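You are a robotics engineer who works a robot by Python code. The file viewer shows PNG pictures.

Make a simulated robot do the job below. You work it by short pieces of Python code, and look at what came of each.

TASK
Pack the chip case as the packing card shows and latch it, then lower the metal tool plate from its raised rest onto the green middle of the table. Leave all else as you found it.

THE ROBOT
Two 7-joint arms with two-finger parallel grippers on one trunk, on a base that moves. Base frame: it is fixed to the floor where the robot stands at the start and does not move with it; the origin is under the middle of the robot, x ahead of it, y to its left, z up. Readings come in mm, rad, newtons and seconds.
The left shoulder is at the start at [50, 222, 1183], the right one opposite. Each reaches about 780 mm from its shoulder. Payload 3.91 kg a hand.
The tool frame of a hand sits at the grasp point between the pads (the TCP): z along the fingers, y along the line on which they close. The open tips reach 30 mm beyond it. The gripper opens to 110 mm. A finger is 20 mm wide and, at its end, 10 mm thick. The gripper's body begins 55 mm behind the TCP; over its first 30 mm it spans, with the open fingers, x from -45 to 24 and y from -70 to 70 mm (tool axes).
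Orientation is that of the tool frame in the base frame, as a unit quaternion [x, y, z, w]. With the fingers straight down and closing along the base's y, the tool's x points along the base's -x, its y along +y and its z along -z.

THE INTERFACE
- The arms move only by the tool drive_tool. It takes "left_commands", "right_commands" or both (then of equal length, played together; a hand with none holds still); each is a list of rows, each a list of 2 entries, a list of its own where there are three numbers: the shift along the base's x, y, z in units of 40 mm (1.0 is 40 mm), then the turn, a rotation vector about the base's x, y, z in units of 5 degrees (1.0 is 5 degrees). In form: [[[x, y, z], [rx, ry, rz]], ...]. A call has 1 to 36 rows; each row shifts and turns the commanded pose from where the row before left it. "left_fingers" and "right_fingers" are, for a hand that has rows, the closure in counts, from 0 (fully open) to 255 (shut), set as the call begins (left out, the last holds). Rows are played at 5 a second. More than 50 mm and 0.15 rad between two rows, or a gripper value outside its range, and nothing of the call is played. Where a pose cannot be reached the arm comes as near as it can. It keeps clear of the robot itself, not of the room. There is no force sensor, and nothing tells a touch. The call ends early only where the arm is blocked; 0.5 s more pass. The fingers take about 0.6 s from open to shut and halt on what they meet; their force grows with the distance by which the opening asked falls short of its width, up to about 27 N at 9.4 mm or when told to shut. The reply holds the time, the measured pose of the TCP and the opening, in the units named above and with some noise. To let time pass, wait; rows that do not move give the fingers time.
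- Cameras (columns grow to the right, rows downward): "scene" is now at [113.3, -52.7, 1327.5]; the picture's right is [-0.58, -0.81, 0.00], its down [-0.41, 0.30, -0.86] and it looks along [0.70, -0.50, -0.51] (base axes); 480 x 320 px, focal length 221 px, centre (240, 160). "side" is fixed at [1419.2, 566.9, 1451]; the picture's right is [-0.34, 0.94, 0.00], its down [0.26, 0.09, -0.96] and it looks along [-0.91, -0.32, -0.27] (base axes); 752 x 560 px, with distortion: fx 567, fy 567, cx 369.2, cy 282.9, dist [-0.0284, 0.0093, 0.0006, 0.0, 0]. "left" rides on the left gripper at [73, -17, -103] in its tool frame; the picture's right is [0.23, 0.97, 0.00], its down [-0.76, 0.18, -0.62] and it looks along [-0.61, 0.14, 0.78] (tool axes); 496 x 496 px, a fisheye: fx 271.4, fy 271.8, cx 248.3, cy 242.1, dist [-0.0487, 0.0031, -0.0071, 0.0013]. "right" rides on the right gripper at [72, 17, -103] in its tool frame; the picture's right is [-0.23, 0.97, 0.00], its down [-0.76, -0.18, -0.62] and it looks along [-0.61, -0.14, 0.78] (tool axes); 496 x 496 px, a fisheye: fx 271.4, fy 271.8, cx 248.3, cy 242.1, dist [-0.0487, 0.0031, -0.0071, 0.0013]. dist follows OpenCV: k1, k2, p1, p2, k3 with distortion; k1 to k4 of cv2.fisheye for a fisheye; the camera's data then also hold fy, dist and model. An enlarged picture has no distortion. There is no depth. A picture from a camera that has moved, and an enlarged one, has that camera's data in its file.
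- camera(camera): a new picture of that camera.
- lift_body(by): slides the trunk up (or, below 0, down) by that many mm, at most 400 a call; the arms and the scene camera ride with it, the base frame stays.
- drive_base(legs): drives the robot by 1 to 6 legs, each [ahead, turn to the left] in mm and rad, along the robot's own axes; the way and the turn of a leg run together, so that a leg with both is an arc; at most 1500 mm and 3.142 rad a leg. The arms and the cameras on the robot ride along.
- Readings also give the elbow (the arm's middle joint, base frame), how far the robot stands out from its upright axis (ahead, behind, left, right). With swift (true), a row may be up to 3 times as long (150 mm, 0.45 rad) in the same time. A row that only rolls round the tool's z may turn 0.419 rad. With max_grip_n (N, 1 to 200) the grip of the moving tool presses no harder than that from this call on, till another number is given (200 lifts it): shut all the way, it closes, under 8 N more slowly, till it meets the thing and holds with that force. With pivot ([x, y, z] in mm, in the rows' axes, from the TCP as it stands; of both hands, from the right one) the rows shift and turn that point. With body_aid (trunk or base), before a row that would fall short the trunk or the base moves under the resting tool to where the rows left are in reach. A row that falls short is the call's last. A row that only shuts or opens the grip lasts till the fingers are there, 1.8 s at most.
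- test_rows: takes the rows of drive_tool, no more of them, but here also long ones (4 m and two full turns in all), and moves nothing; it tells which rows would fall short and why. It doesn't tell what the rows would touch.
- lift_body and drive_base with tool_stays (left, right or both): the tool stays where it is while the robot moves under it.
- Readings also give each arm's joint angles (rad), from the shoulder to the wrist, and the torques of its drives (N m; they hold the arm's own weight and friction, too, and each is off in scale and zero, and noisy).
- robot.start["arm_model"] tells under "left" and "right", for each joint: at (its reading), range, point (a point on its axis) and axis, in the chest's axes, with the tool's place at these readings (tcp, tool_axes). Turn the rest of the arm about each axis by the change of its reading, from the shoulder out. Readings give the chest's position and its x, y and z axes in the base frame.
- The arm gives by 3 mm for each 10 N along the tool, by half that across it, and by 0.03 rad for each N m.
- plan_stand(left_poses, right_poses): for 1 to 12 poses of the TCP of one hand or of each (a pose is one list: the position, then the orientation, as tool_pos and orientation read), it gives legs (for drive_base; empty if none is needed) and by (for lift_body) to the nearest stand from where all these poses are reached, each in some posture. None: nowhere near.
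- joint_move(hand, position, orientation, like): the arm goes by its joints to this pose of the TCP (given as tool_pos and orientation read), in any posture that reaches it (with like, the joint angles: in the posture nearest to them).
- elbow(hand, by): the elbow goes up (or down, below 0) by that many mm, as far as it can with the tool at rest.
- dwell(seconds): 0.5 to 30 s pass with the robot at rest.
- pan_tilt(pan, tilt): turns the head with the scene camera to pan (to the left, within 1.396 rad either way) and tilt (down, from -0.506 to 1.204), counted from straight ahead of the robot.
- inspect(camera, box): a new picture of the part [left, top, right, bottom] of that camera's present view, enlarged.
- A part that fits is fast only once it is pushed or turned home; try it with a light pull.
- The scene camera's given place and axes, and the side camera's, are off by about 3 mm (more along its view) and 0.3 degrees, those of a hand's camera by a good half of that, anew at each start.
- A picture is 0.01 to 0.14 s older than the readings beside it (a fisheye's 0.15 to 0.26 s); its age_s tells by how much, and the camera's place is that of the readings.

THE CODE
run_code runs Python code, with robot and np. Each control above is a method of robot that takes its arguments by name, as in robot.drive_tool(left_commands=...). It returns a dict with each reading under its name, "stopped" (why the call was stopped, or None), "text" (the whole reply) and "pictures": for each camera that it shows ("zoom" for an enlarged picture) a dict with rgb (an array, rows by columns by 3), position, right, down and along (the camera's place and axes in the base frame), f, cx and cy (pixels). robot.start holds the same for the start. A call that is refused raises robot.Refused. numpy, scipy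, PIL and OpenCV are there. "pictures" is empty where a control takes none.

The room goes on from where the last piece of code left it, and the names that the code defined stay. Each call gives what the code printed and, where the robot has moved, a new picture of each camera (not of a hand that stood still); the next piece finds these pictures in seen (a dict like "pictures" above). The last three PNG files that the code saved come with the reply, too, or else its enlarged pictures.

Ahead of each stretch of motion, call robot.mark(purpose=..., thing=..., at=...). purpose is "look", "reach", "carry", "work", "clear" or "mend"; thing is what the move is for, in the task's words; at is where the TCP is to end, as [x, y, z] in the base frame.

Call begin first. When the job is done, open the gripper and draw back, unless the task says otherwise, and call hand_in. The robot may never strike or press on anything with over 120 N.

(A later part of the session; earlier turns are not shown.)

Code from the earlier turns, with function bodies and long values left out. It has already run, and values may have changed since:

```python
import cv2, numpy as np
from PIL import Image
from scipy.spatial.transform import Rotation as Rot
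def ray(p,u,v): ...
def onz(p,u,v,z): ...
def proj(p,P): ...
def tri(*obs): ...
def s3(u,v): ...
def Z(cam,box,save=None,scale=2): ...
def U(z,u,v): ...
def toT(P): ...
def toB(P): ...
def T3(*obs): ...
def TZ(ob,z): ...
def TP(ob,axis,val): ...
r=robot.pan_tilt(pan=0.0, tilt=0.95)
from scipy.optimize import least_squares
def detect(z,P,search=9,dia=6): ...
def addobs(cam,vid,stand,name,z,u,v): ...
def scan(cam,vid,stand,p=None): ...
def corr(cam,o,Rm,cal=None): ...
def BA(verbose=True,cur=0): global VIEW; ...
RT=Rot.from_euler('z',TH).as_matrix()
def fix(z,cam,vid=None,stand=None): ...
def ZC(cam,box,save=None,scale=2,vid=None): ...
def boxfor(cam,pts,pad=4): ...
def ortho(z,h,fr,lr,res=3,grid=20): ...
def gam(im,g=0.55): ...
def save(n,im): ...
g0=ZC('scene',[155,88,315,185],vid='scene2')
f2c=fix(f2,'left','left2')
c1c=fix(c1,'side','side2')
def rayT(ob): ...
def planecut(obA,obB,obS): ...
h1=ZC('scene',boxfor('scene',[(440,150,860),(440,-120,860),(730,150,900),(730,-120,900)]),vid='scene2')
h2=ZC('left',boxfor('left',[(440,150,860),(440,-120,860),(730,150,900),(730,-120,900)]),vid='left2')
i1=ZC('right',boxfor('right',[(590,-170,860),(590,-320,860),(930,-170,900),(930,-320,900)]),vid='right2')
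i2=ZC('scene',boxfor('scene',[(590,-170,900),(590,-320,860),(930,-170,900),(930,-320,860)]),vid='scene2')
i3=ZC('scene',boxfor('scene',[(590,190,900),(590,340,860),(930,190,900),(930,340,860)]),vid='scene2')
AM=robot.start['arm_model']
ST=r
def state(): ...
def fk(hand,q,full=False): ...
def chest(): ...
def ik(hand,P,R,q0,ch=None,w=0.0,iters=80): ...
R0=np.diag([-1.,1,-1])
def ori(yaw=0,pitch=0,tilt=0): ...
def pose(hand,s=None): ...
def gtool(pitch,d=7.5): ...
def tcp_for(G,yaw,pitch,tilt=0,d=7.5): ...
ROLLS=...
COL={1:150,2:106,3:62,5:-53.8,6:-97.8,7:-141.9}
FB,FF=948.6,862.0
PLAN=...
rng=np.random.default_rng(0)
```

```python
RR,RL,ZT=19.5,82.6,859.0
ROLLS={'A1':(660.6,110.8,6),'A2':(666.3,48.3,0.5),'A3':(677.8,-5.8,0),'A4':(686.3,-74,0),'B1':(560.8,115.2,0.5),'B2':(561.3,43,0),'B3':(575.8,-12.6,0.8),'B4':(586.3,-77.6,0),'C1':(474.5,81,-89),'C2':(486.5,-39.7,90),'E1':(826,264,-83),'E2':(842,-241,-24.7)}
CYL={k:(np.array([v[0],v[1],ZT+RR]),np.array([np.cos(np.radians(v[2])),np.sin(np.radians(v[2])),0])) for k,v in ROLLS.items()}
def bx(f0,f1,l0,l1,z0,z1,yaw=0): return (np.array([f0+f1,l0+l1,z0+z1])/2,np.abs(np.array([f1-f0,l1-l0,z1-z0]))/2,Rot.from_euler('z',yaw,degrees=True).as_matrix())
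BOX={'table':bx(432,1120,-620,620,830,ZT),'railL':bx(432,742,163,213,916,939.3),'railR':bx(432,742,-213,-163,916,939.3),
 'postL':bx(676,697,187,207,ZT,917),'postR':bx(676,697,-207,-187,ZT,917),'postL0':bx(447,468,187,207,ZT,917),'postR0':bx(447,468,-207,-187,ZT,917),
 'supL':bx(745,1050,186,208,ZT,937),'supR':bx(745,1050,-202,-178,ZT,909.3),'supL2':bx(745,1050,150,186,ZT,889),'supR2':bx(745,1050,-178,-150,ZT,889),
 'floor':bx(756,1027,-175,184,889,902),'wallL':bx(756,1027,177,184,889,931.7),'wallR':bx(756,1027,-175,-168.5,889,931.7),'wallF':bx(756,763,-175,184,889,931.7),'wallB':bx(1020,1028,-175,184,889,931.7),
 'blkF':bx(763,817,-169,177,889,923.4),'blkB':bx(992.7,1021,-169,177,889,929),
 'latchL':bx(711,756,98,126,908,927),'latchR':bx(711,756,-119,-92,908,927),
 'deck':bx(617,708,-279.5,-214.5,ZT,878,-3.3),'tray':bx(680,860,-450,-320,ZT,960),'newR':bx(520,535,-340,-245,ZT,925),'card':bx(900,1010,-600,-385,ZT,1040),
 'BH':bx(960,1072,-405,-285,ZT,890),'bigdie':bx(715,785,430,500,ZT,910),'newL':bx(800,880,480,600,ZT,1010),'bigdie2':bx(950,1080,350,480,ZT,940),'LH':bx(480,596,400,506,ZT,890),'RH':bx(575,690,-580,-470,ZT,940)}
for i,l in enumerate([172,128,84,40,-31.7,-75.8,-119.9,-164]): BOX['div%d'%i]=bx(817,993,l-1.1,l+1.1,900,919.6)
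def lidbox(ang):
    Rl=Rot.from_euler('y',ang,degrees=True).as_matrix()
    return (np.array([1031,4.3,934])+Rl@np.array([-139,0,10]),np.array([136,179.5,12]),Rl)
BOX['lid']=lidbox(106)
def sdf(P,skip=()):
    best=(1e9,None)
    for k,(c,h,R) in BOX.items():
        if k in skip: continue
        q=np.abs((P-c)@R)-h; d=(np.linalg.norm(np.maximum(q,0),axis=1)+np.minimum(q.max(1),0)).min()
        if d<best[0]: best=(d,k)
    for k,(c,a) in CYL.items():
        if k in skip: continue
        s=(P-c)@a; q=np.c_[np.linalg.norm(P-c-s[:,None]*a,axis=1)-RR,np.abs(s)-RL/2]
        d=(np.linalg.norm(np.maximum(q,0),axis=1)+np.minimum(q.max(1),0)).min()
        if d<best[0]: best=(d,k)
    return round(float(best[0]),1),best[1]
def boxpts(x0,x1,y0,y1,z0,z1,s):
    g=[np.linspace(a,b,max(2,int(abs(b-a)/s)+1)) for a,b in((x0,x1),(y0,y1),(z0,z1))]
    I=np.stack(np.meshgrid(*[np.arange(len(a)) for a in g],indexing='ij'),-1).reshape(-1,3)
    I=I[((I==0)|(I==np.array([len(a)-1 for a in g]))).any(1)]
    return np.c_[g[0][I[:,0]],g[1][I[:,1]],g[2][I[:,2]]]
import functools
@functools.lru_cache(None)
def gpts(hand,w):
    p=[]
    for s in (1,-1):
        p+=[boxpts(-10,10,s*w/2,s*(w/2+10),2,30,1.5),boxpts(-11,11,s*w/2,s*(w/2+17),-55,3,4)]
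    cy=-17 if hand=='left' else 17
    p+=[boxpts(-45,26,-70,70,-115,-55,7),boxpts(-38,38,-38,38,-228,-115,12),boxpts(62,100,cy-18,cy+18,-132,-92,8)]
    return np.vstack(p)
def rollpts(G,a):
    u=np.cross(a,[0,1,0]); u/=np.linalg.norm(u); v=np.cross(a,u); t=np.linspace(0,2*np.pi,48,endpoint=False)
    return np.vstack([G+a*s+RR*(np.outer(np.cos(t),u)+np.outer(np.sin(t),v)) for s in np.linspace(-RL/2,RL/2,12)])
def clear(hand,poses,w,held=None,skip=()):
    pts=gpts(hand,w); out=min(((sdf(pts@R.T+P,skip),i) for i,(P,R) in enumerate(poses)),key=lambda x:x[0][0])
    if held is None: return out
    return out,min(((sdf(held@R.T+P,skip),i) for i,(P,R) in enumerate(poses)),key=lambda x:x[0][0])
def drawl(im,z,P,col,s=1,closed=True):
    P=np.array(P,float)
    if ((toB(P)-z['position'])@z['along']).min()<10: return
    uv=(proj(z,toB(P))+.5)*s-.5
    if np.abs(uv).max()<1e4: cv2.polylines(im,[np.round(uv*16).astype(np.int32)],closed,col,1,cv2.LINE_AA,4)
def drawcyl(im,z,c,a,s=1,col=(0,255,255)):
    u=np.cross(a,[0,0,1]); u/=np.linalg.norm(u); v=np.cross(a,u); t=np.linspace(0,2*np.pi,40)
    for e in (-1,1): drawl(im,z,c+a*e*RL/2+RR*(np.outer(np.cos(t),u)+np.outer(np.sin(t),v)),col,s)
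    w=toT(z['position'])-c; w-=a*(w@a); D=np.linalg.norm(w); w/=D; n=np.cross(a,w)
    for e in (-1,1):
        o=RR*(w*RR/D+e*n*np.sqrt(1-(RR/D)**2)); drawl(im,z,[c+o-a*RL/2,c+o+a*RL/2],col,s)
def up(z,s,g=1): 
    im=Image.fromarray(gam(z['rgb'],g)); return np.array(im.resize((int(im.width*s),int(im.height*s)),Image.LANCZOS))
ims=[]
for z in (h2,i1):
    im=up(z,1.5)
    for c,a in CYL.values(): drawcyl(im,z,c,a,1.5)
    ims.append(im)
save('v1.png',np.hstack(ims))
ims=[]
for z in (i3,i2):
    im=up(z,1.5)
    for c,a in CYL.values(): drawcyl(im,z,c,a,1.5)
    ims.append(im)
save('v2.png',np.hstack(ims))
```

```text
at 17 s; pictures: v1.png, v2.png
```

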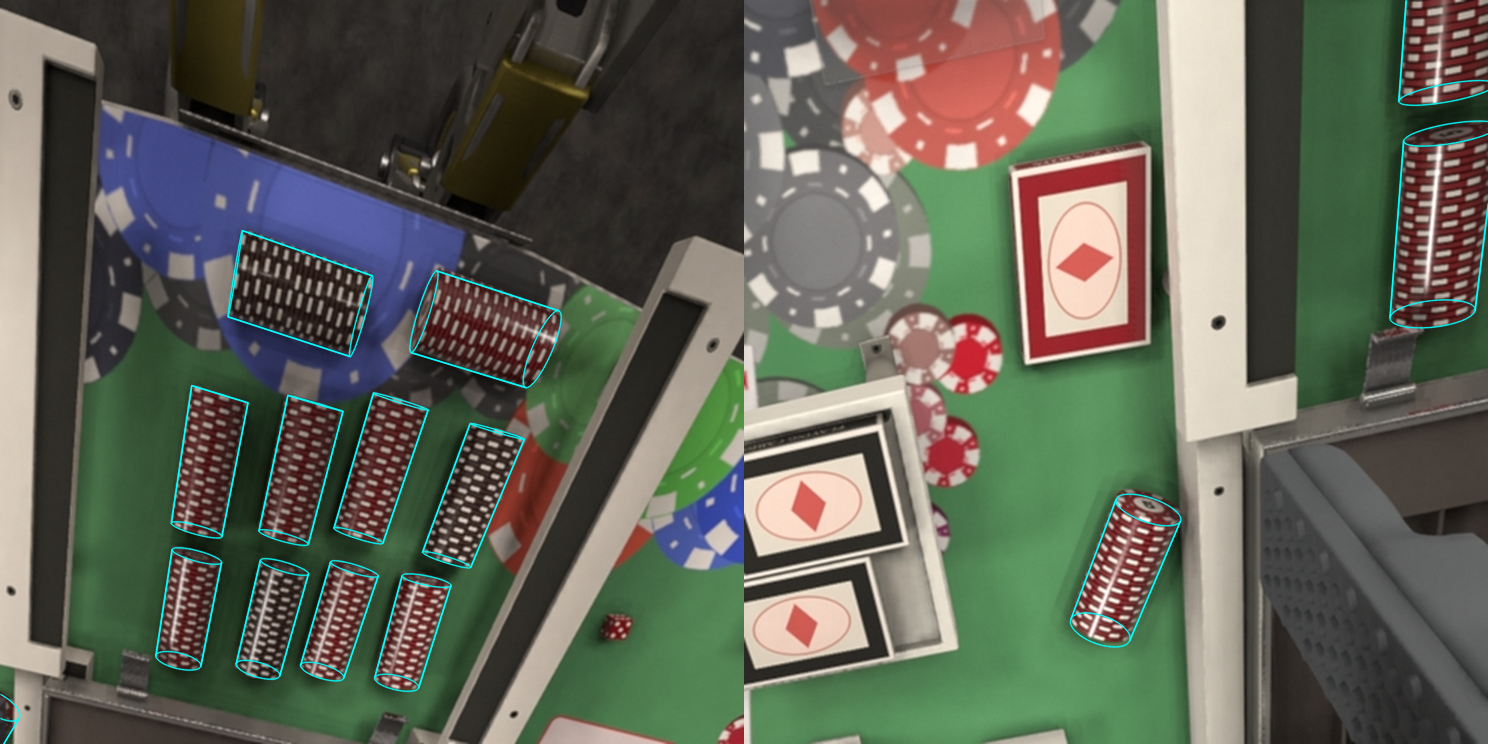

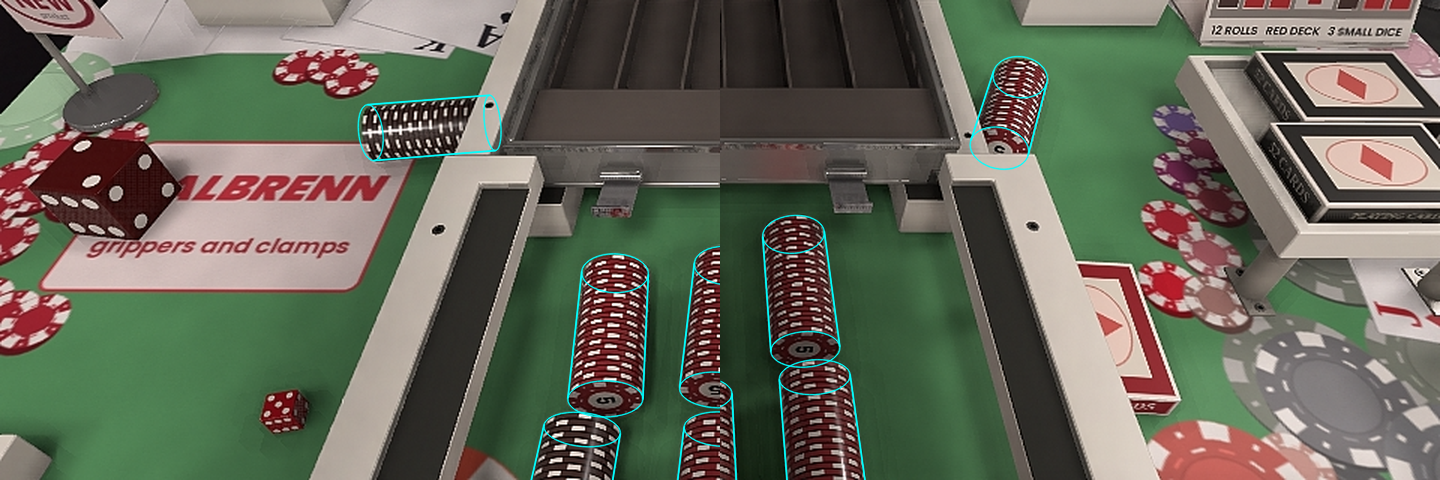

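```python
from scipy.spatial.transform import Slerp
CYL['E2']=(CYL['E2'][0]-1.3*CYL['E2'][1],CYL['E2'][1])
def lerp(A,B,t):
    return A[0]+(B[0]-A[0])*t, Rot.from_rotvec(Rot.from_matrix(B[1]@A[1].T).as_rotvec()*t).as_matrix()@A[1]
def dist(A,B,k=330): return max(np.linalg.norm(B[0]-A[0]),k*Rot.from_matrix(B[1]@A[1].T).magnitude())
def path(W,blend=40,vmax=44,v0=12,v1=5,acc=12,dec=9):
    W=[(np.array(p,float),R) for p,R in W]; bl=blend if isinstance(blend,(list,tuple)) else [blend]*len(W)
    D=[W[0]]; cur=W[0]
    for i in range(1,len(W)):
        if i<len(W)-1:
            la,lb=max(dist(W[i-1],W[i]),1e-6),max(dist(W[i],W[i+1]),1e-6); b=bl[i-1]
            A=lerp(W[i],W[i-1],min(b/la,0.5 if i>1 else 0.8)); B=lerp(W[i],W[i+1],min(b/lb,0.5 if i<len(W)-2 else 0.8))
        else: A=W[i]
        n=max(2,int(dist(cur,A)/4)); D+=[lerp(cur,A,t) for t in np.linspace(0,1,n+1)[1:]]
        if i<len(W)-1:
            D+=[lerp(lerp(A,W[i],t),lerp(W[i],B,t),t) for t in np.linspace(0,1,17)[1:]]; cur=B
    s=np.r_[0,np.cumsum([dist(a,b) for a,b in zip(D[:-1],D[1:])])]; L=s[-1]
    n=1
    while True:
        v=np.minimum(np.minimum(v0+acc*np.arange(n),v1+dec*np.arange(n)[::-1]),vmax)
        if v.sum()>=L: break
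        n+=1
    out=[W[0]]
    for x in np.cumsum(v)*L/v.sum():
        j=min(np.searchsorted(s,x),len(s)-1); j=max(j,1); out.append(lerp(D[j-1],D[j],np.clip((x-s[j-1])/max(s[j]-s[j-1],1e-9),0,1)))
    return out
def rows(ps):
    return [[list(map(float,RT@(b[0]-a[0])/40)),list(map(float,np.degrees(RT@Rot.from_matrix(b[1]@a[1].T).as_rotvec())/5))] for a,b in zip(ps[:-1],ps[1:])]
def dense(ps,n=3): return [lerp(a,b,t) for a,b in zip(ps[:-1],ps[1:]) for t in np.arange(n)/n]+[ps[-1]]
def cnt(w): return int(round(255*(1-w/110)))
def eul(R):
    e=Rot.from_matrix(R@R0.T).as_euler('ZXY',degrees=True); return np.round([e[0],-e[2],e[1]],2)
def show(h,goal=None):
    P,R=pose(h); s=f"{h} T{P.round(1)} yaw/pitch/tilt{eul(R)} w={ST[h+'_gripper_width']} elbow{toT(ST[h+'_elbow']).round()} q{np.round(ST[h+'_joint angles'],2)} chest{toT(ST['chest position']).round()}"
    if goal is not None: s+=f" err{(P-goal[0]).round(1)} {np.degrees(Rot.from_matrix(R@goal[1].T).as_rotvec()).round(2)}"
    print(s)
def extra(r):
    keys=('t:','left_','right_','trunk','robot x','stands','chest','head')
    x=[l for l in r['text'].split('\n') if not l.startswith(keys)]
    if x or r['stopped']: print('NOTE',r['stopped'],x)
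    return bool(r['stopped']) or any('short' in l for l in x)
def go(h,ps,w=None,quiet=False,**kw):
    global ST
    a={h+'_commands':rows(ps)}
    if w is not None: a[h+'_fingers']=cnt(w)
    ST=robot.drive_tool(**a,**kw); bad=extra(ST)
    if not quiet or bad: show(h,ps[-1])
    if bad: raise RuntimeError('move fell short')
    return ST
def grip(h,w,n=1,**kw):
    global ST
    ST=robot.drive_tool(**{h+'_commands':[[[0,0,0],[0,0,0]]]*n,h+'_fingers':cnt(w)},**kw); extra(ST); print(h,'width',ST[h+'_gripper_width'])
def test(h,ps): 
    t=robot.test_rows(**{h+'_commands':rows(ps)}); print('test:',t['text'][:500]); return t
def mark(purpose,thing,P): robot.mark(purpose=purpose,thing=thing,at=[float(round(x,1)) for x in toB(P)])
def sh(A,d): return (A[0]+np.array(d,float),A[1])
def back(A,d): return (A[0]-A[1][:,2]*d,A[1])
def graspof(n,pitch,tilt=0,d=7.5,dl=0,da=0):
    c,a=CYL[n]; yaw=np.degrees(np.arctan2(a[1],a[0]))
    return tcp_for(c+dl*np.cross([0,0,1],a)+da*a,yaw,pitch,tilt,d)
G=graspof('E1',24); H=back(G,75)
ps=path([pose('left'),(np.array([760,250,1130.]),ori(-60,18)),H],blend=120)
print(len(ps),clear('left',ps,56),clear('left',dense(path([H,G])),56))
t=test('left',ps); print(t.keys())
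```

```text
18 ((45.7, 'newL'), 17) ((8.5, 'E1'), 11)
test: every row is in reach
dict_keys(['stopped', 'text', 'every row is in reach', 'pictures'])
at 17 s; pictures: scene, side
```

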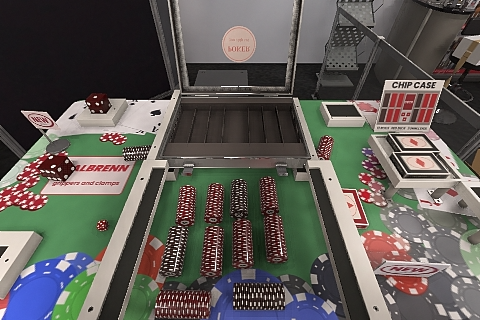

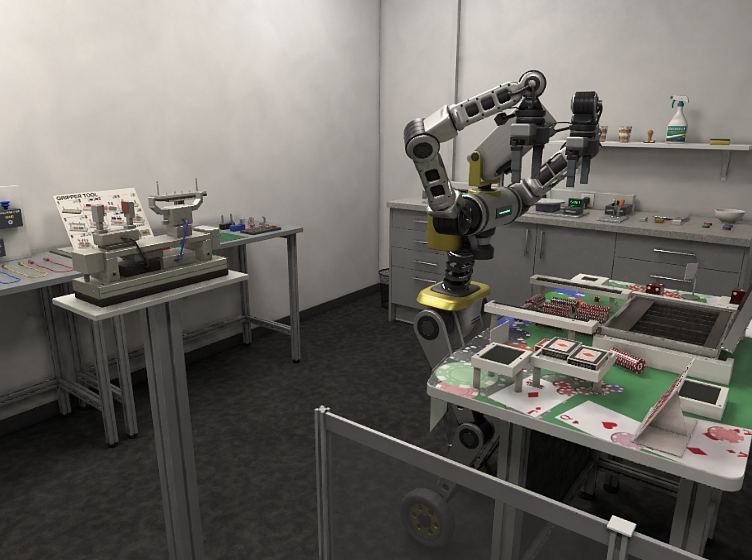

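```python
mark('reach','dark chip roll left of the case',G[0])
go('left',ps,56)
```

```text
NOTE None ["left joints allow a turn about the tool's z of: [1.745, -4.363]"]
left T[821.5 304.5 970.8] yaw/pitch/tilt[-83.13  23.99   0.06] w=56.4 elbow[ 528.  429. 1160.] q[ 1.45  0.87 -1.5   1.1   1.92 -1.38 -1.28] chest[ 274.  -11. 1183.] err[ 0.4  0.5 -0.2] [ 0.02 -0.06 -0.13]
at 21 s; pictures: scene, left, side
```

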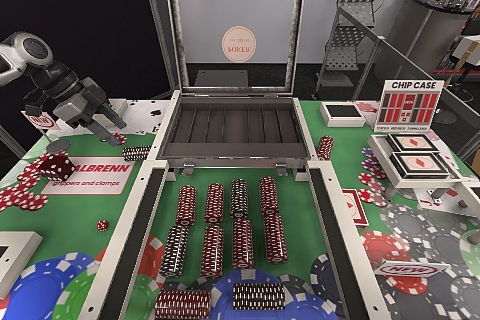

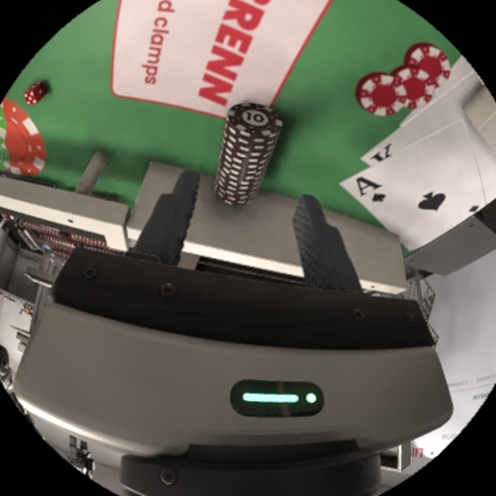

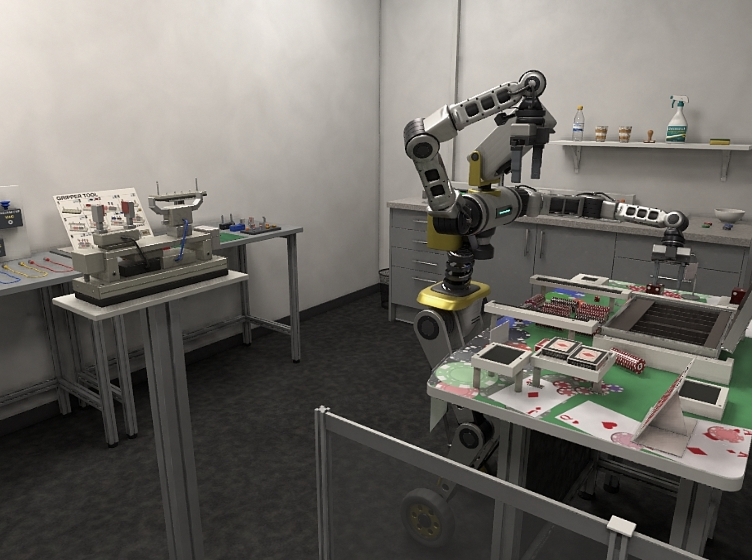

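```python
def drawfingers(im,z,h,s=1,col=(255,255,0)):
    P,R=pose(h); w=ST[h+'_gripper_width']
    for e in (1,-1):
        drawl(im,z,np.array([[10,e*w/2,2],[10,e*w/2,30],[-10,e*w/2,30],[-10,e*w/2,2]])@R.T+P,col,s,False)
        drawl(im,z,np.array([[10,e*w/2,30],[10,e*(w/2+10),30],[10,e*(w/2+10),2]])@R.T+P,col,s,False)
def drawcase(im,z,s=1,col=(0,255,0)):
    for l in [128,84,40,-31.7,-75.8,-119.9]: drawl(im,z,[[817,l,919.5],[992.7,l,919.5]],col,s)
    drawl(im,z,[[816.5,177,923.3],[816.5,-168.5,923.3]],col,s); drawl(im,z,[[993,177,928.8],[993,-168.5,928.8]],col,s)
def view(h,box=(140,70,360,290),name='v.png',s=1.6,extra_cyl=(),g=0.8,case=True):
    z=ZC(h,box); im=up(z,s,g); z['scale']=s
    for c,a in list(CYL.values())+list(extra_cyl): drawcyl(im,z,c,a,s)
    if h in('left','right'): drawfingers(im,z,h,s)
    if case: drawcase(im,z,s)
    if name: save(name,im)
    return z if name else im
v=view('left',case=False)
j1=Z('left',[0,40,150,260],'j1.png',2)
j2=Z('side',[420,330,752,490],'j2.png',2)
```

```text
at 21 s; pictures: v.png, j1.png, j2.png
```

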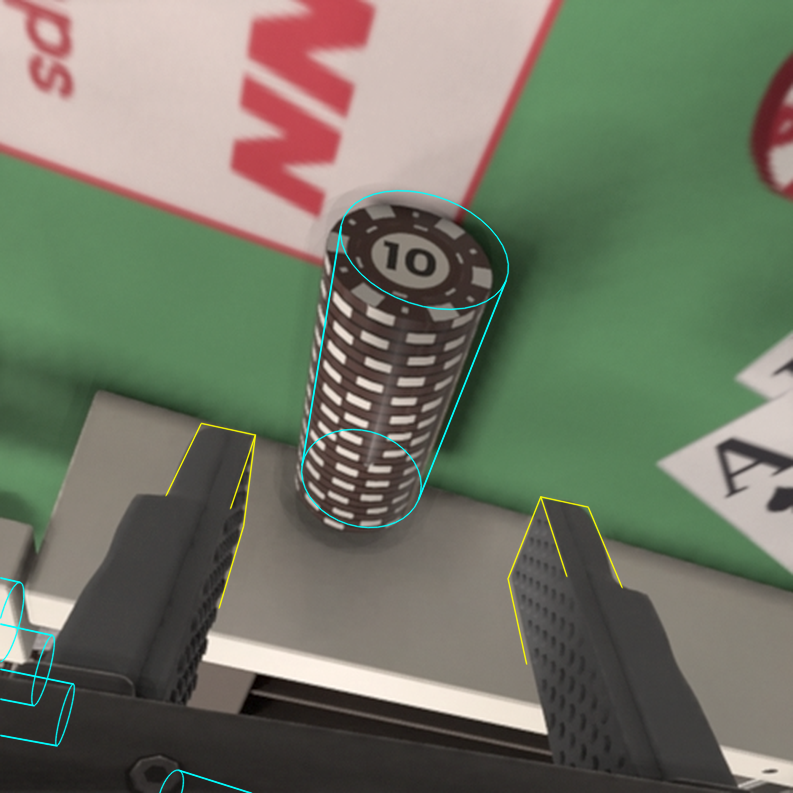

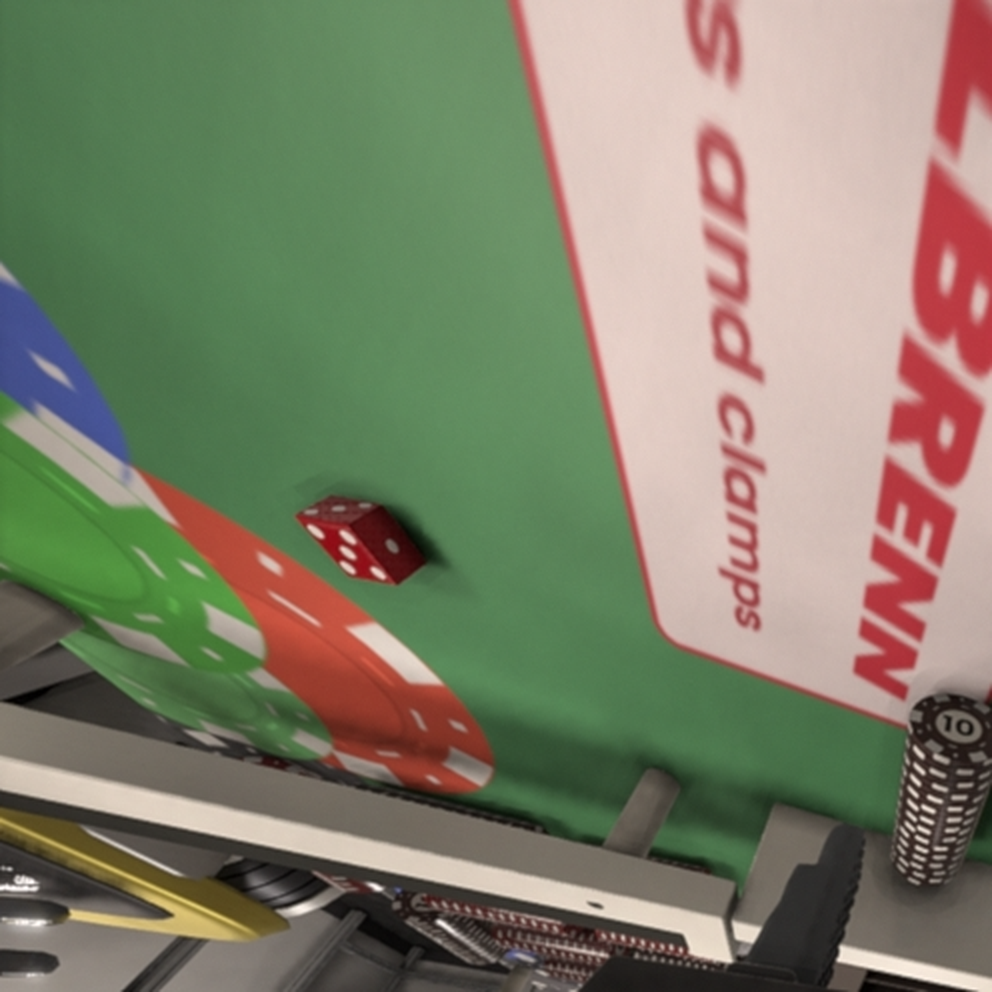

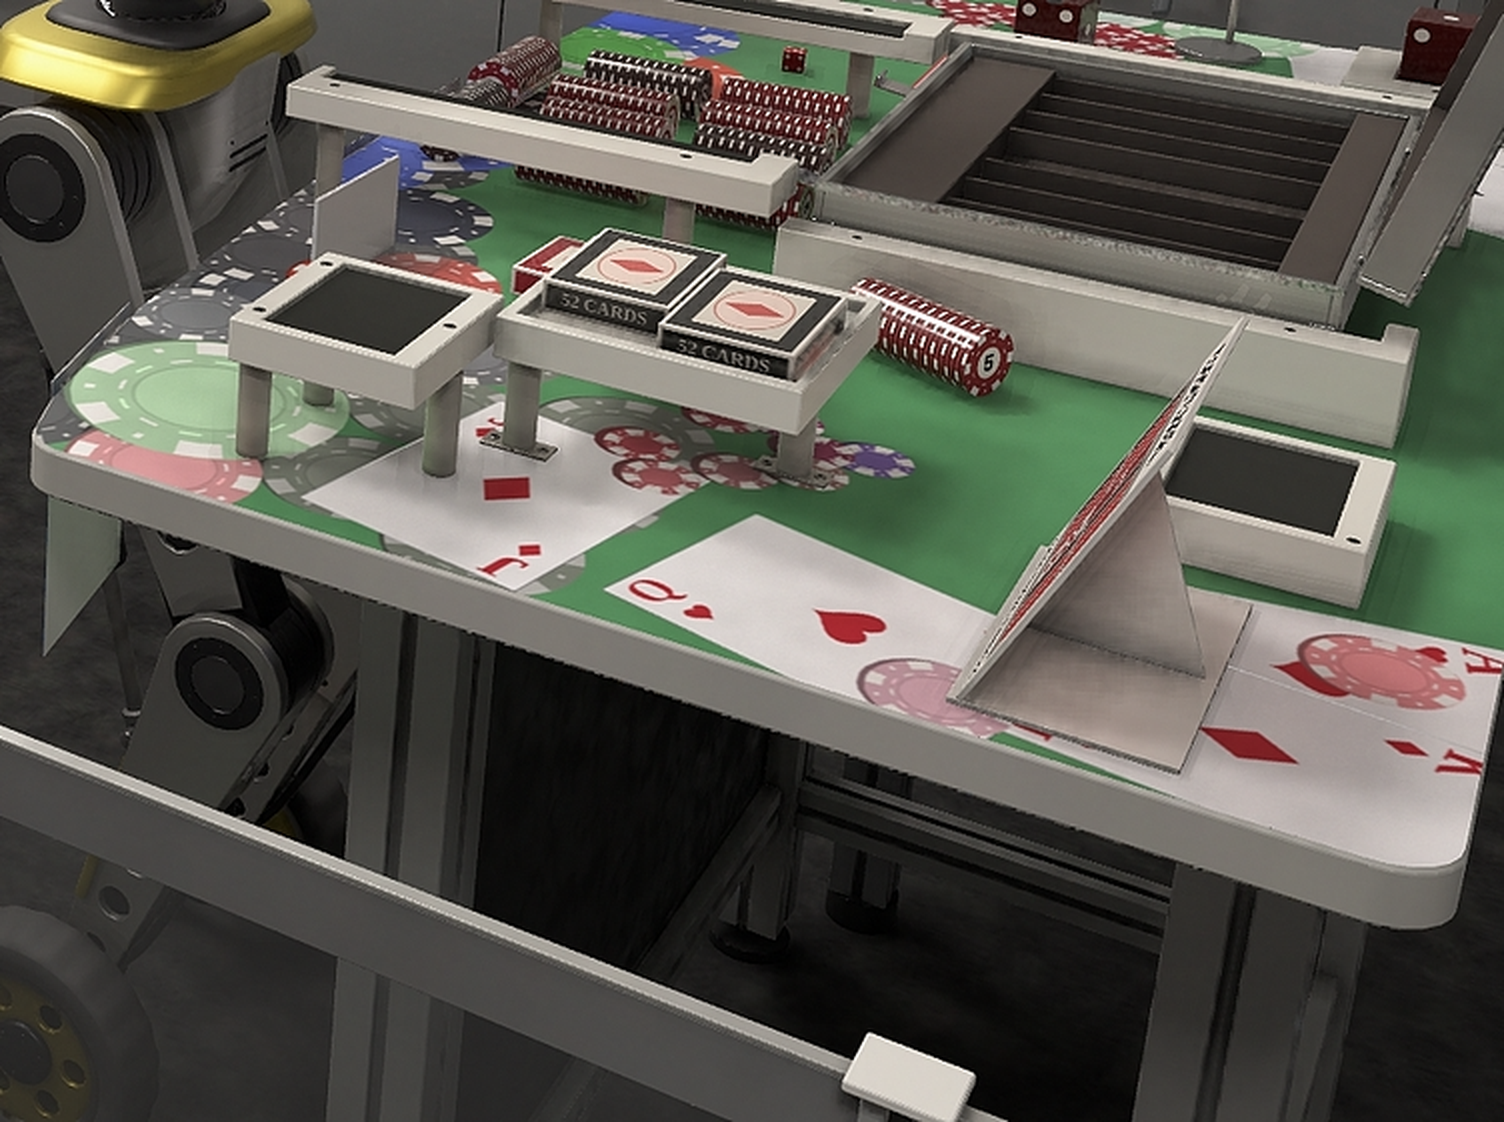

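```python
k1=Z('side',[440,140,752,235],'k1.png',2)
k2=Z('left',[340,20,496,300],'k2.png',1)
k3=Z('scene',[160,150,315,200],'k3.png',2)
```

```text
at 21 s; pictures: k1.png, k2.png, k3.png
```

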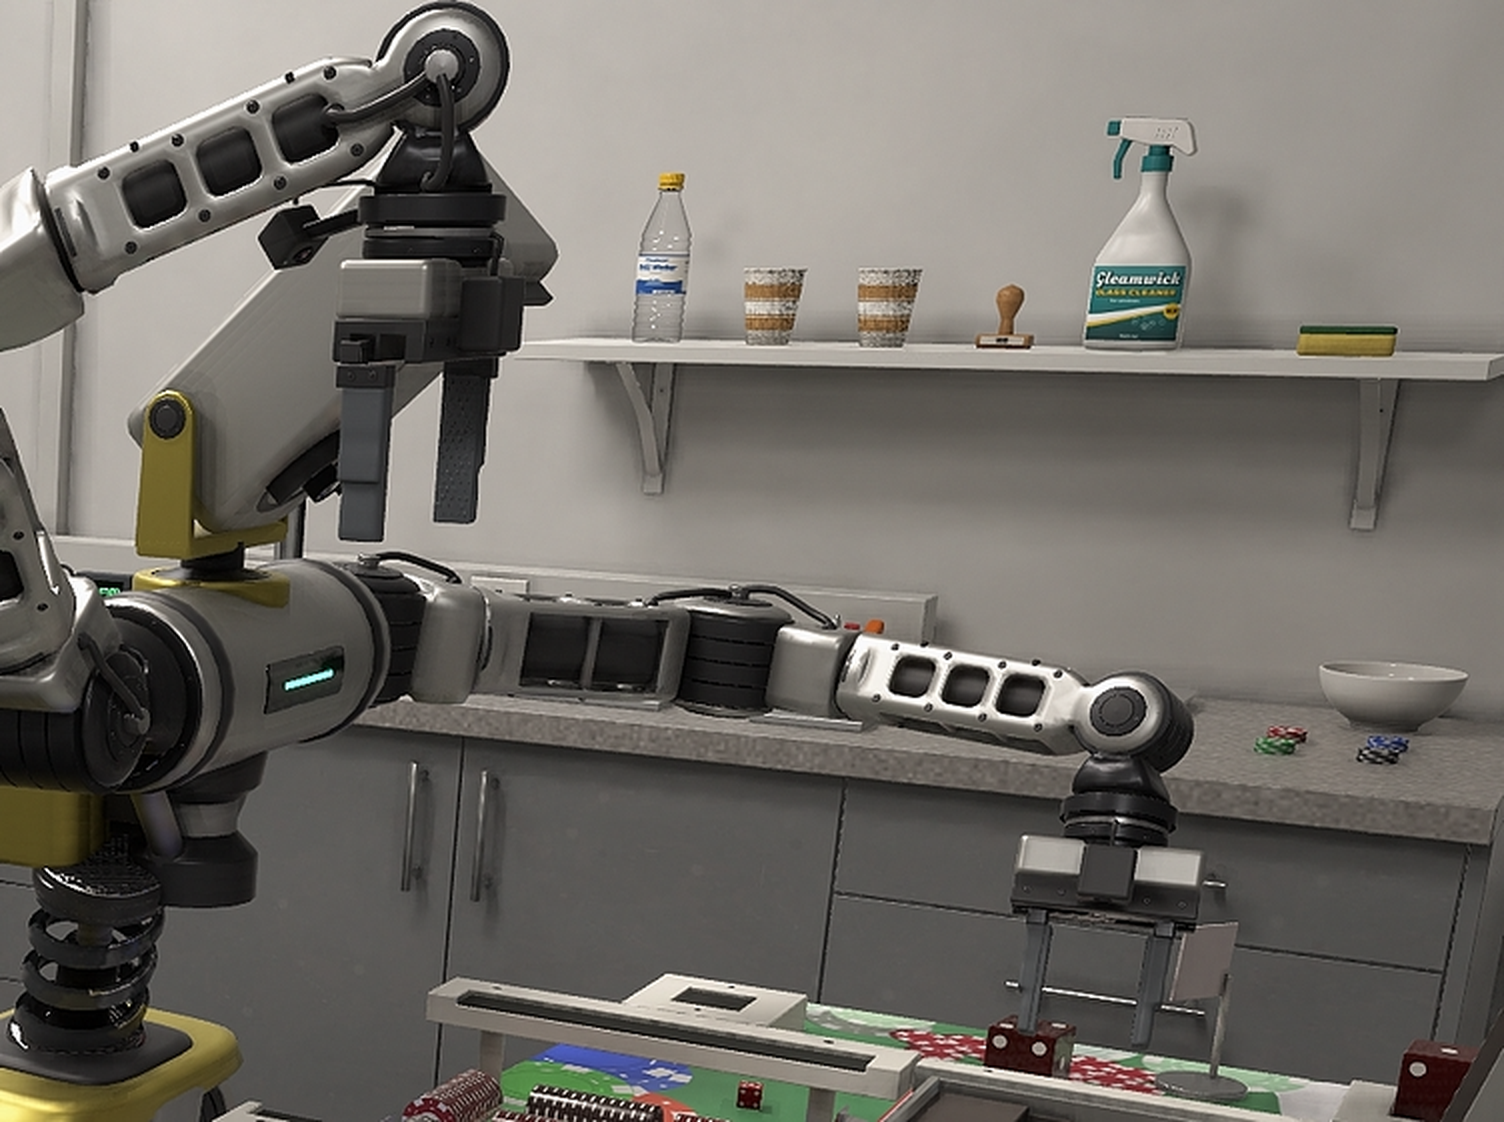

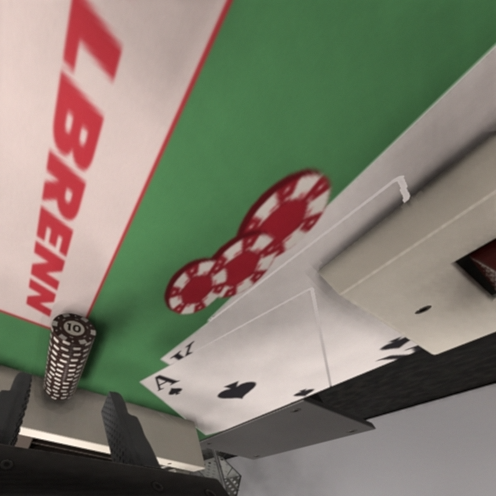

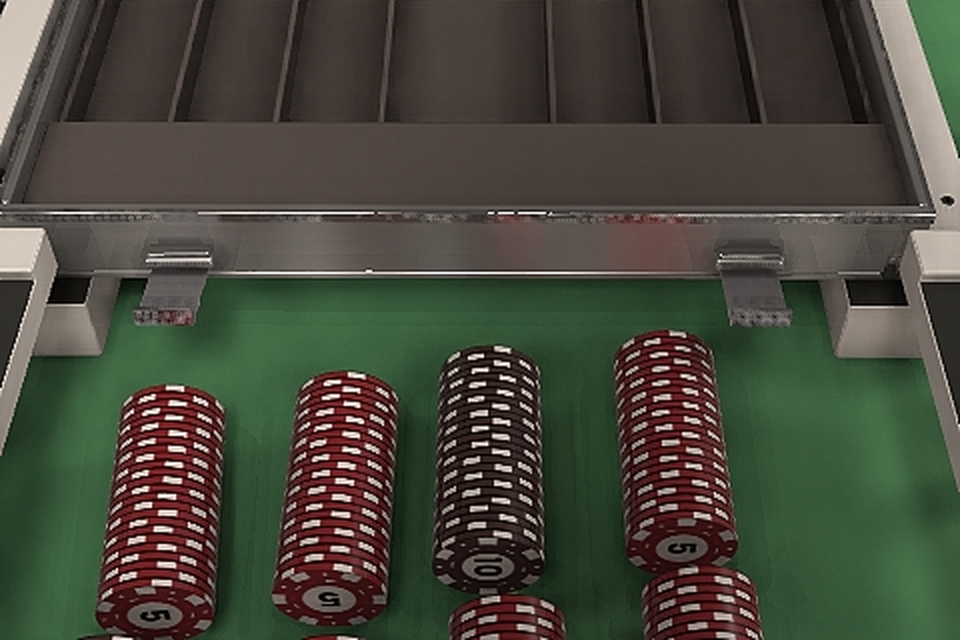

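```python
n0=TZ(U(v,410,258),878.5); print(n0)
def sil(z,pts,n):  # fit roll to silhouette side points + end-face centre
    c,a=CYL[n]; y0=np.arctan2(a[1],a[0]); e0=TZ(U(z,*pts[0]),ZT+RR)
    def res(x):
        a=np.array([np.cos(x[2]),np.sin(x[2]),0]); c=np.array([x[0],x[1],ZT+RR]); o=list((c-a*RL/2-e0)[:2])
        for p in pts[1:]:
            oo,d=rayT(U(z,*p)); nn=np.cross(a,d); nn/=np.linalg.norm(nn); o.append(abs((oo-c)@nn)-RR)
        return o
    s=least_squares(res,[c[0],c[1],y0]); print(n,s.x[:2].round(1),np.degrees(s.x[2]).round(1),np.round(s.fun,1))
    CYL[n]=(np.array([s.x[0],s.x[1],ZT+RR]),np.array([np.cos(s.x[2]),np.sin(s.x[2]),0]))
sil(v,[(410,258),(325,245),(297,470),(490,290),(416,500)],'E1')
G=graspof('E1',24); ps=path([pose('left'),back(G,45),G],blend=15,vmax=28)
print(clear('left',dense(ps),56))
mark('reach','dark chip roll left of the case',G[0])
go('left',ps); grip('left',0)
show('left',G)
v=view('left',case=False)
```

```text
[818.6 301.1 878.5]
E1 [824.7 260.2] -81.7 [0.1 0.  0.1 0.3 0.2 0.3]
((8.5, 'E1'), 11)
NOTE None ["left joints allow a turn about the tool's z of: [1.745, -4.363]"]
left T[823.7 270.1 902.2] yaw/pitch/tilt[-81.62  24.22  -0.01] w=56.4 elbow[ 533.  411. 1131.] q[ 1.32  0.8  -1.51  1.11  1.87 -1.22 -1.23] chest[ 274.  -11. 1183.] err[ 0.5  0.1 -0.3] [-0.22 -0.03  0.06]
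NOTE None ["left joints allow a turn about the tool's z of: [1.745, -4.363]"]
left width 38.7
left T[823.7 270.1 902.2] yaw/pitch/tilt[-81.62  24.22  -0.01] w=38.7 elbow[ 533.  411. 1131.] q[ 1.32  0.8  -1.51  1.11  1.87 -1.22 -1.23] chest[ 274.  -11. 1183.] err[ 0.5  0.1 -0.3] [-0.22 -0.03  0.06]
at 24 s; pictures: scene, left, side, v.png
```

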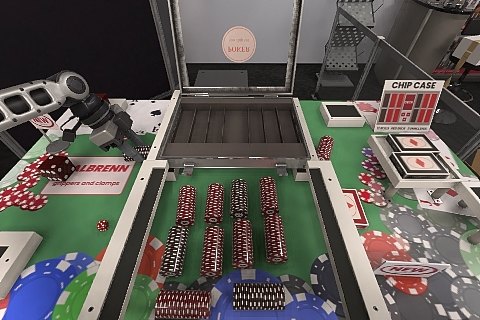

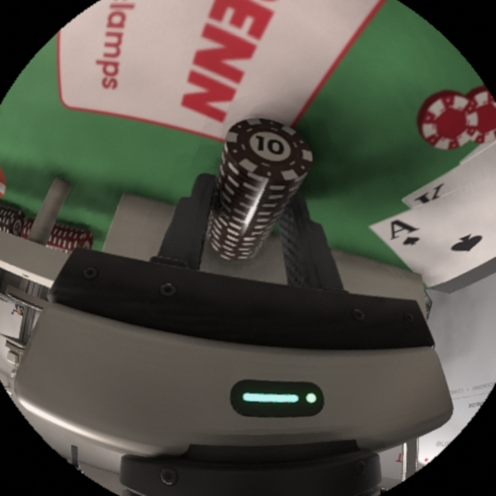

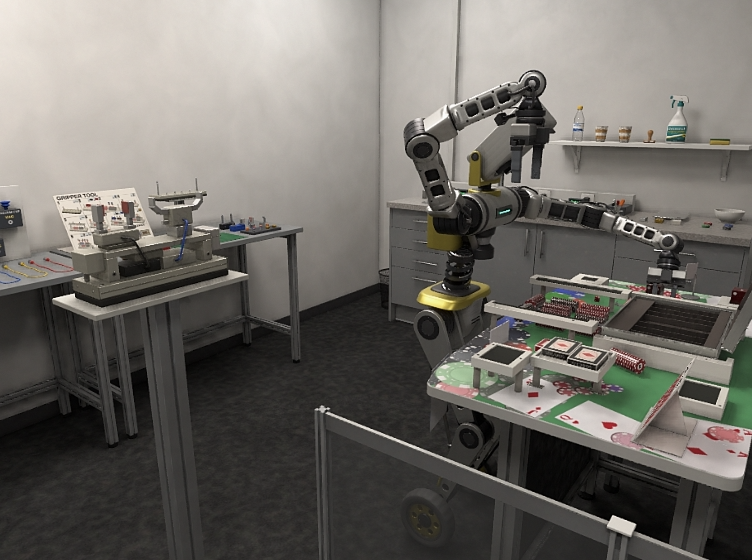

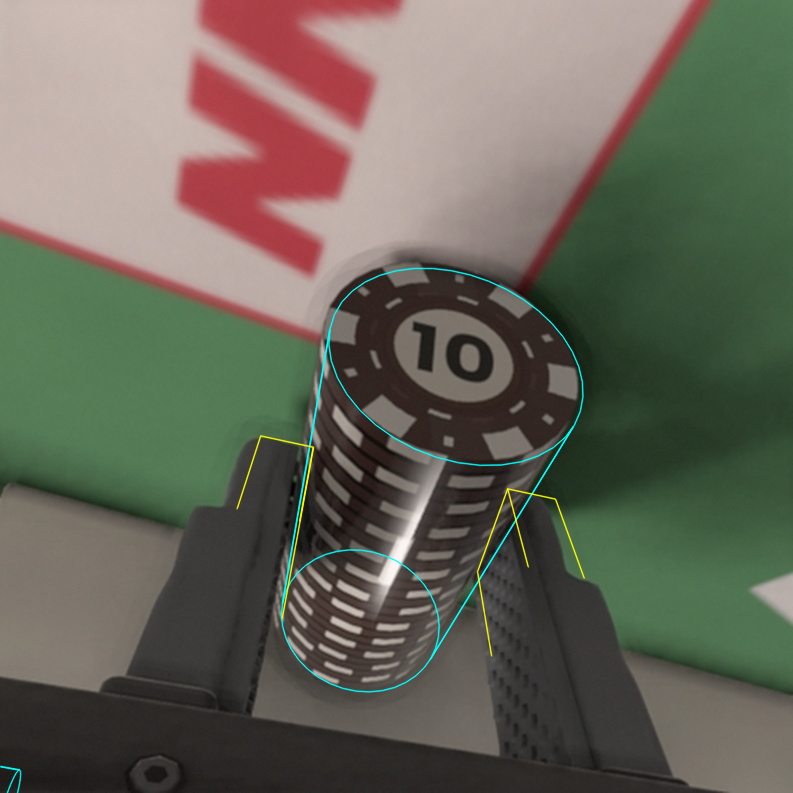

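```python
def extra(r):
    keys=('t:','left_','right_','trunk','robot x','stands','chest','head','left joints allow','right joints allow')
    x=[l for l in r['text'].split('\n') if not l.startswith(keys)]
    if x or r['stopped']: print('NOTE',r['stopped'],x)
    return bool(r['stopped']) or any('short' in l for l in x)
ZS=921.5; WO=45
HELD={}
def take(h,n):
    c,a=CYL.pop(n); P,R=pose(h); g=R.T@(c-P); g[1]=0; at=R.T@a; at[1]=0; at/=np.linalg.norm(at)
    HELD[h]=(n,g,at)
def heldcyl(h):
    n,g,at=HELD[h]; P,R=pose(h); return (P+R@g,R@at)
def placepose(h,col,f,tilt,hh):
    n,g,at=HELD[h]; pitch=np.degrees(np.arctan2(at[2],-at[0])); R=ori(0,pitch,tilt)
    return np.array([f,COL[col],ZS+hh])-R@g,R
def bestplace(h,col,f,tilts,margin=1.8):
    best=None
    for t in tilts:
        for hh in np.arange(3,30,0.5):
            A=placepose(h,col,f,t,hh); c=min(clear(h,[A],WO)[0][0],clear(h,[A],39)[0][0])
            if c>=margin: break
        if best is None or hh<best[1]: best=(t,hh)
    return best
take('left','E1'); print(HELD)
t,hh=bestplace('left',1,FB,[8,10,12,14,16]); print(t,hh)
PL=placepose('left',1,FB,t,hh); HV=sh(PL,[0,0,22])
A=pose('left'); M=lerp(A,HV,0.5); 
ps=path([A,sh(A,[0,8,112]),(np.array([M[0][0],M[0][1],1020]),M[1]),sh(HV,[0,0,38]),HV],blend=[45,60,30])
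hp=rollpts(*HELD['left'][1:])
print(len(ps),clear('left',dense(ps)[6:],39,hp)); t_=test('left',ps)
```

```text
{'left': ('E1', array([ 0.712,  0.   , 25.668]), array([-0.912,  0.   ,  0.41 ]))}
14 14.0
19 (((20.8, 'supL'), 48), ((9.4, 'blkB'), 48))
test: every row is in reach
at 24 s; pictures: scene, side
```

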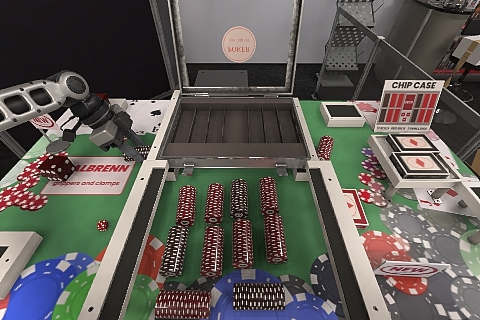

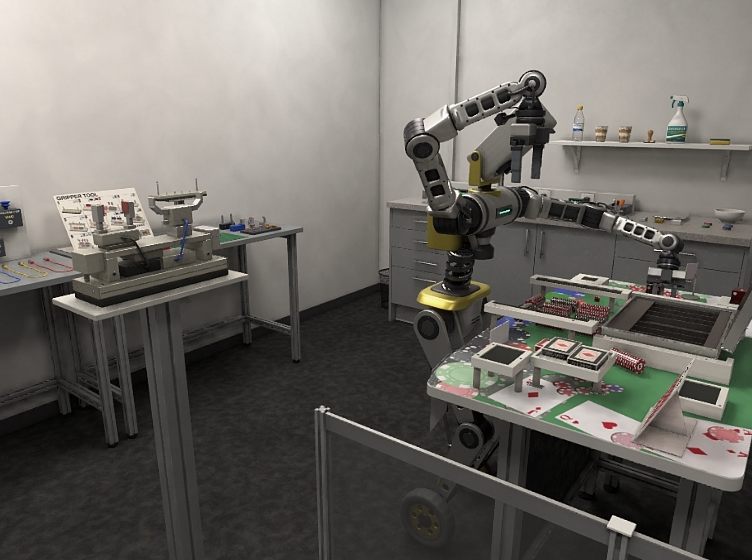

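```python
mark('carry','dark chip roll to the leftmost bay, back',PL[0])
go('left',ps)
a=view('left',(130,60,380,290),None,1.5,[heldcyl('left')],0.6)
b=view('side',(620,255,745,345),None,1,[heldcyl('left')],0.7)
save('v.png',np.hstack([a,np.pad(b,((0,a.shape[0]-b.shape[0]),(0,0),(0,0)))]))
```

```text
left T[937.3 143.4 979.4] yaw/pitch/tilt[-0.39 23.9  13.84] w=38.7 elbow[ 618.  257. 1185.] q[ 1.6   0.21 -1.78  0.86  1.28 -1.24  0.68] chest[ 274.  -12. 1180.] err[-1.4 -0.9 -1.1] [-0.16  0.31 -0.31]
at 28 s; pictures: scene, left, side, v.png
```

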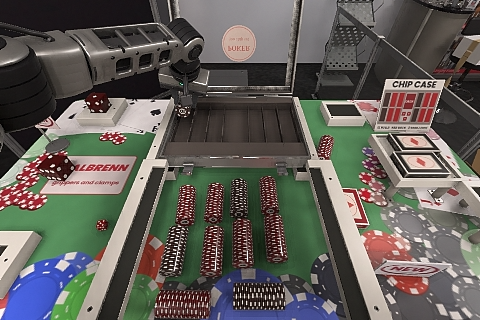

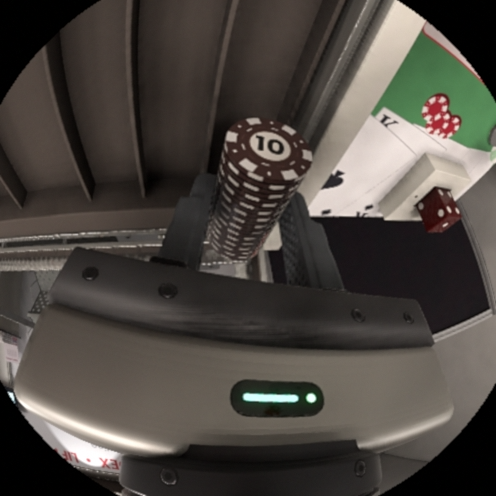

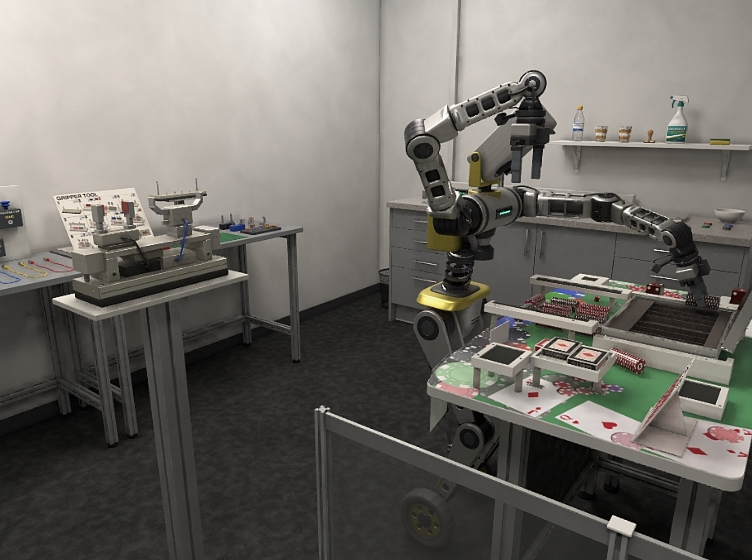

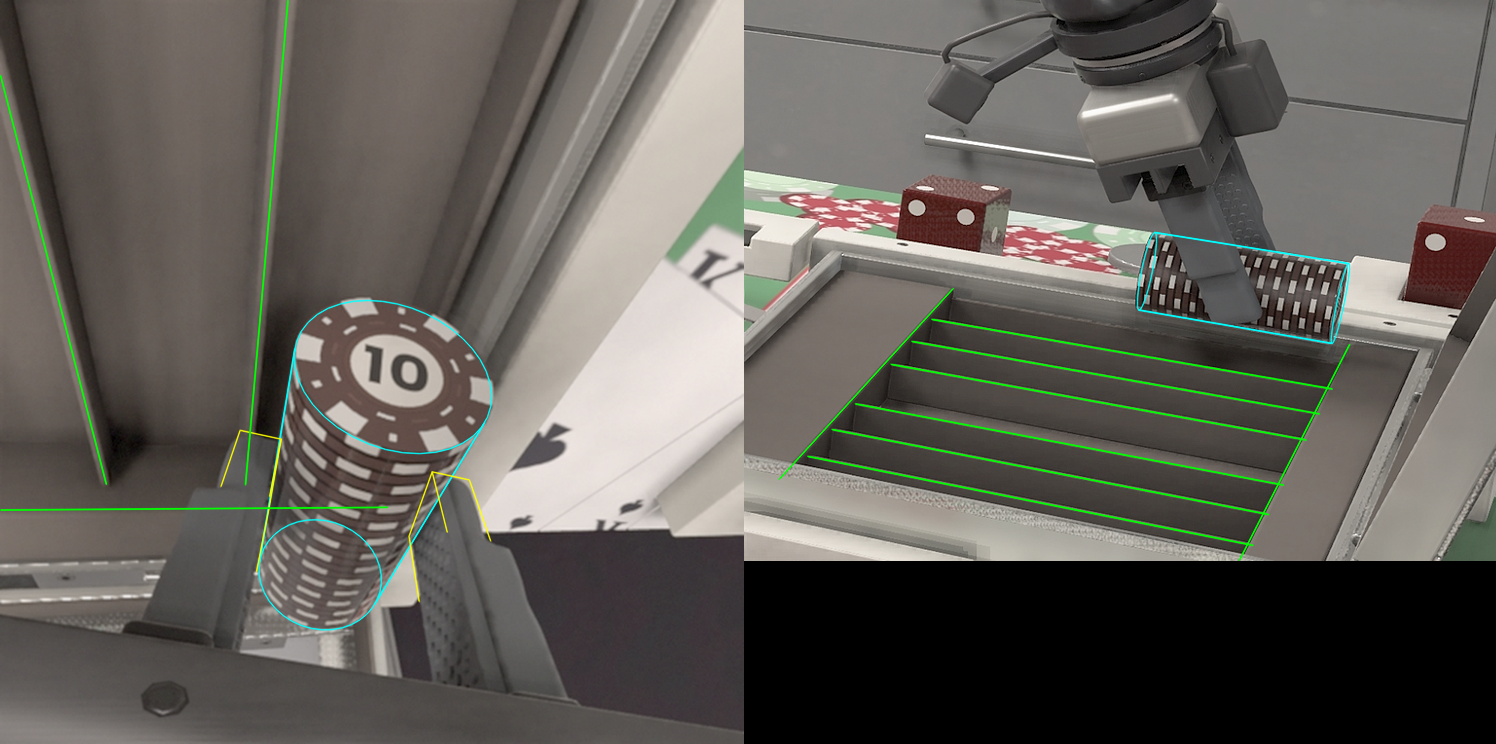

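```python
COL={1:149.5,2:105.5,3:61.5,5:-53.8,6:-97.8,7:-141.9}
def setdown(h,col,f,t,hh,wo=WO):
    PL=placepose(h,col,f,t,hh)
    go(h,path([pose(h),PL],v0=8,v1=3,dec=5,vmax=14))
    print('roll at',heldcyl(h)[0].round(1))
    grip(h,wo)
    n=HELD.pop(h)[0]; CYL[n]=(np.array([f,COL[col],ZS]),np.array([1.,0,0]))
setdown('left',1,FB,t,hh)
a=view('left',(130,60,380,290),None,1.13,[],0.6)
b=view('side',(620,255,745,345),None,1,[],0.7)
save('v.png',np.hstack([a[:560],b[:560]]))
```

```text
left T[939.7 143.3 957.9] yaw/pitch/tilt[ 0.24 24.29 13.76] w=38.7 elbow[ 619.  252. 1175.] q[ 1.56  0.2  -1.79  0.84  1.25 -1.21  0.71] chest[ 274.  -12. 1180.] err[ 0.9 -0.5 -0.6] [-0.24 -0.07  0.22]
roll at [949.5 149.  934.9]
left width 44.3
at 30 s; pictures: scene, left, side, v.png
```

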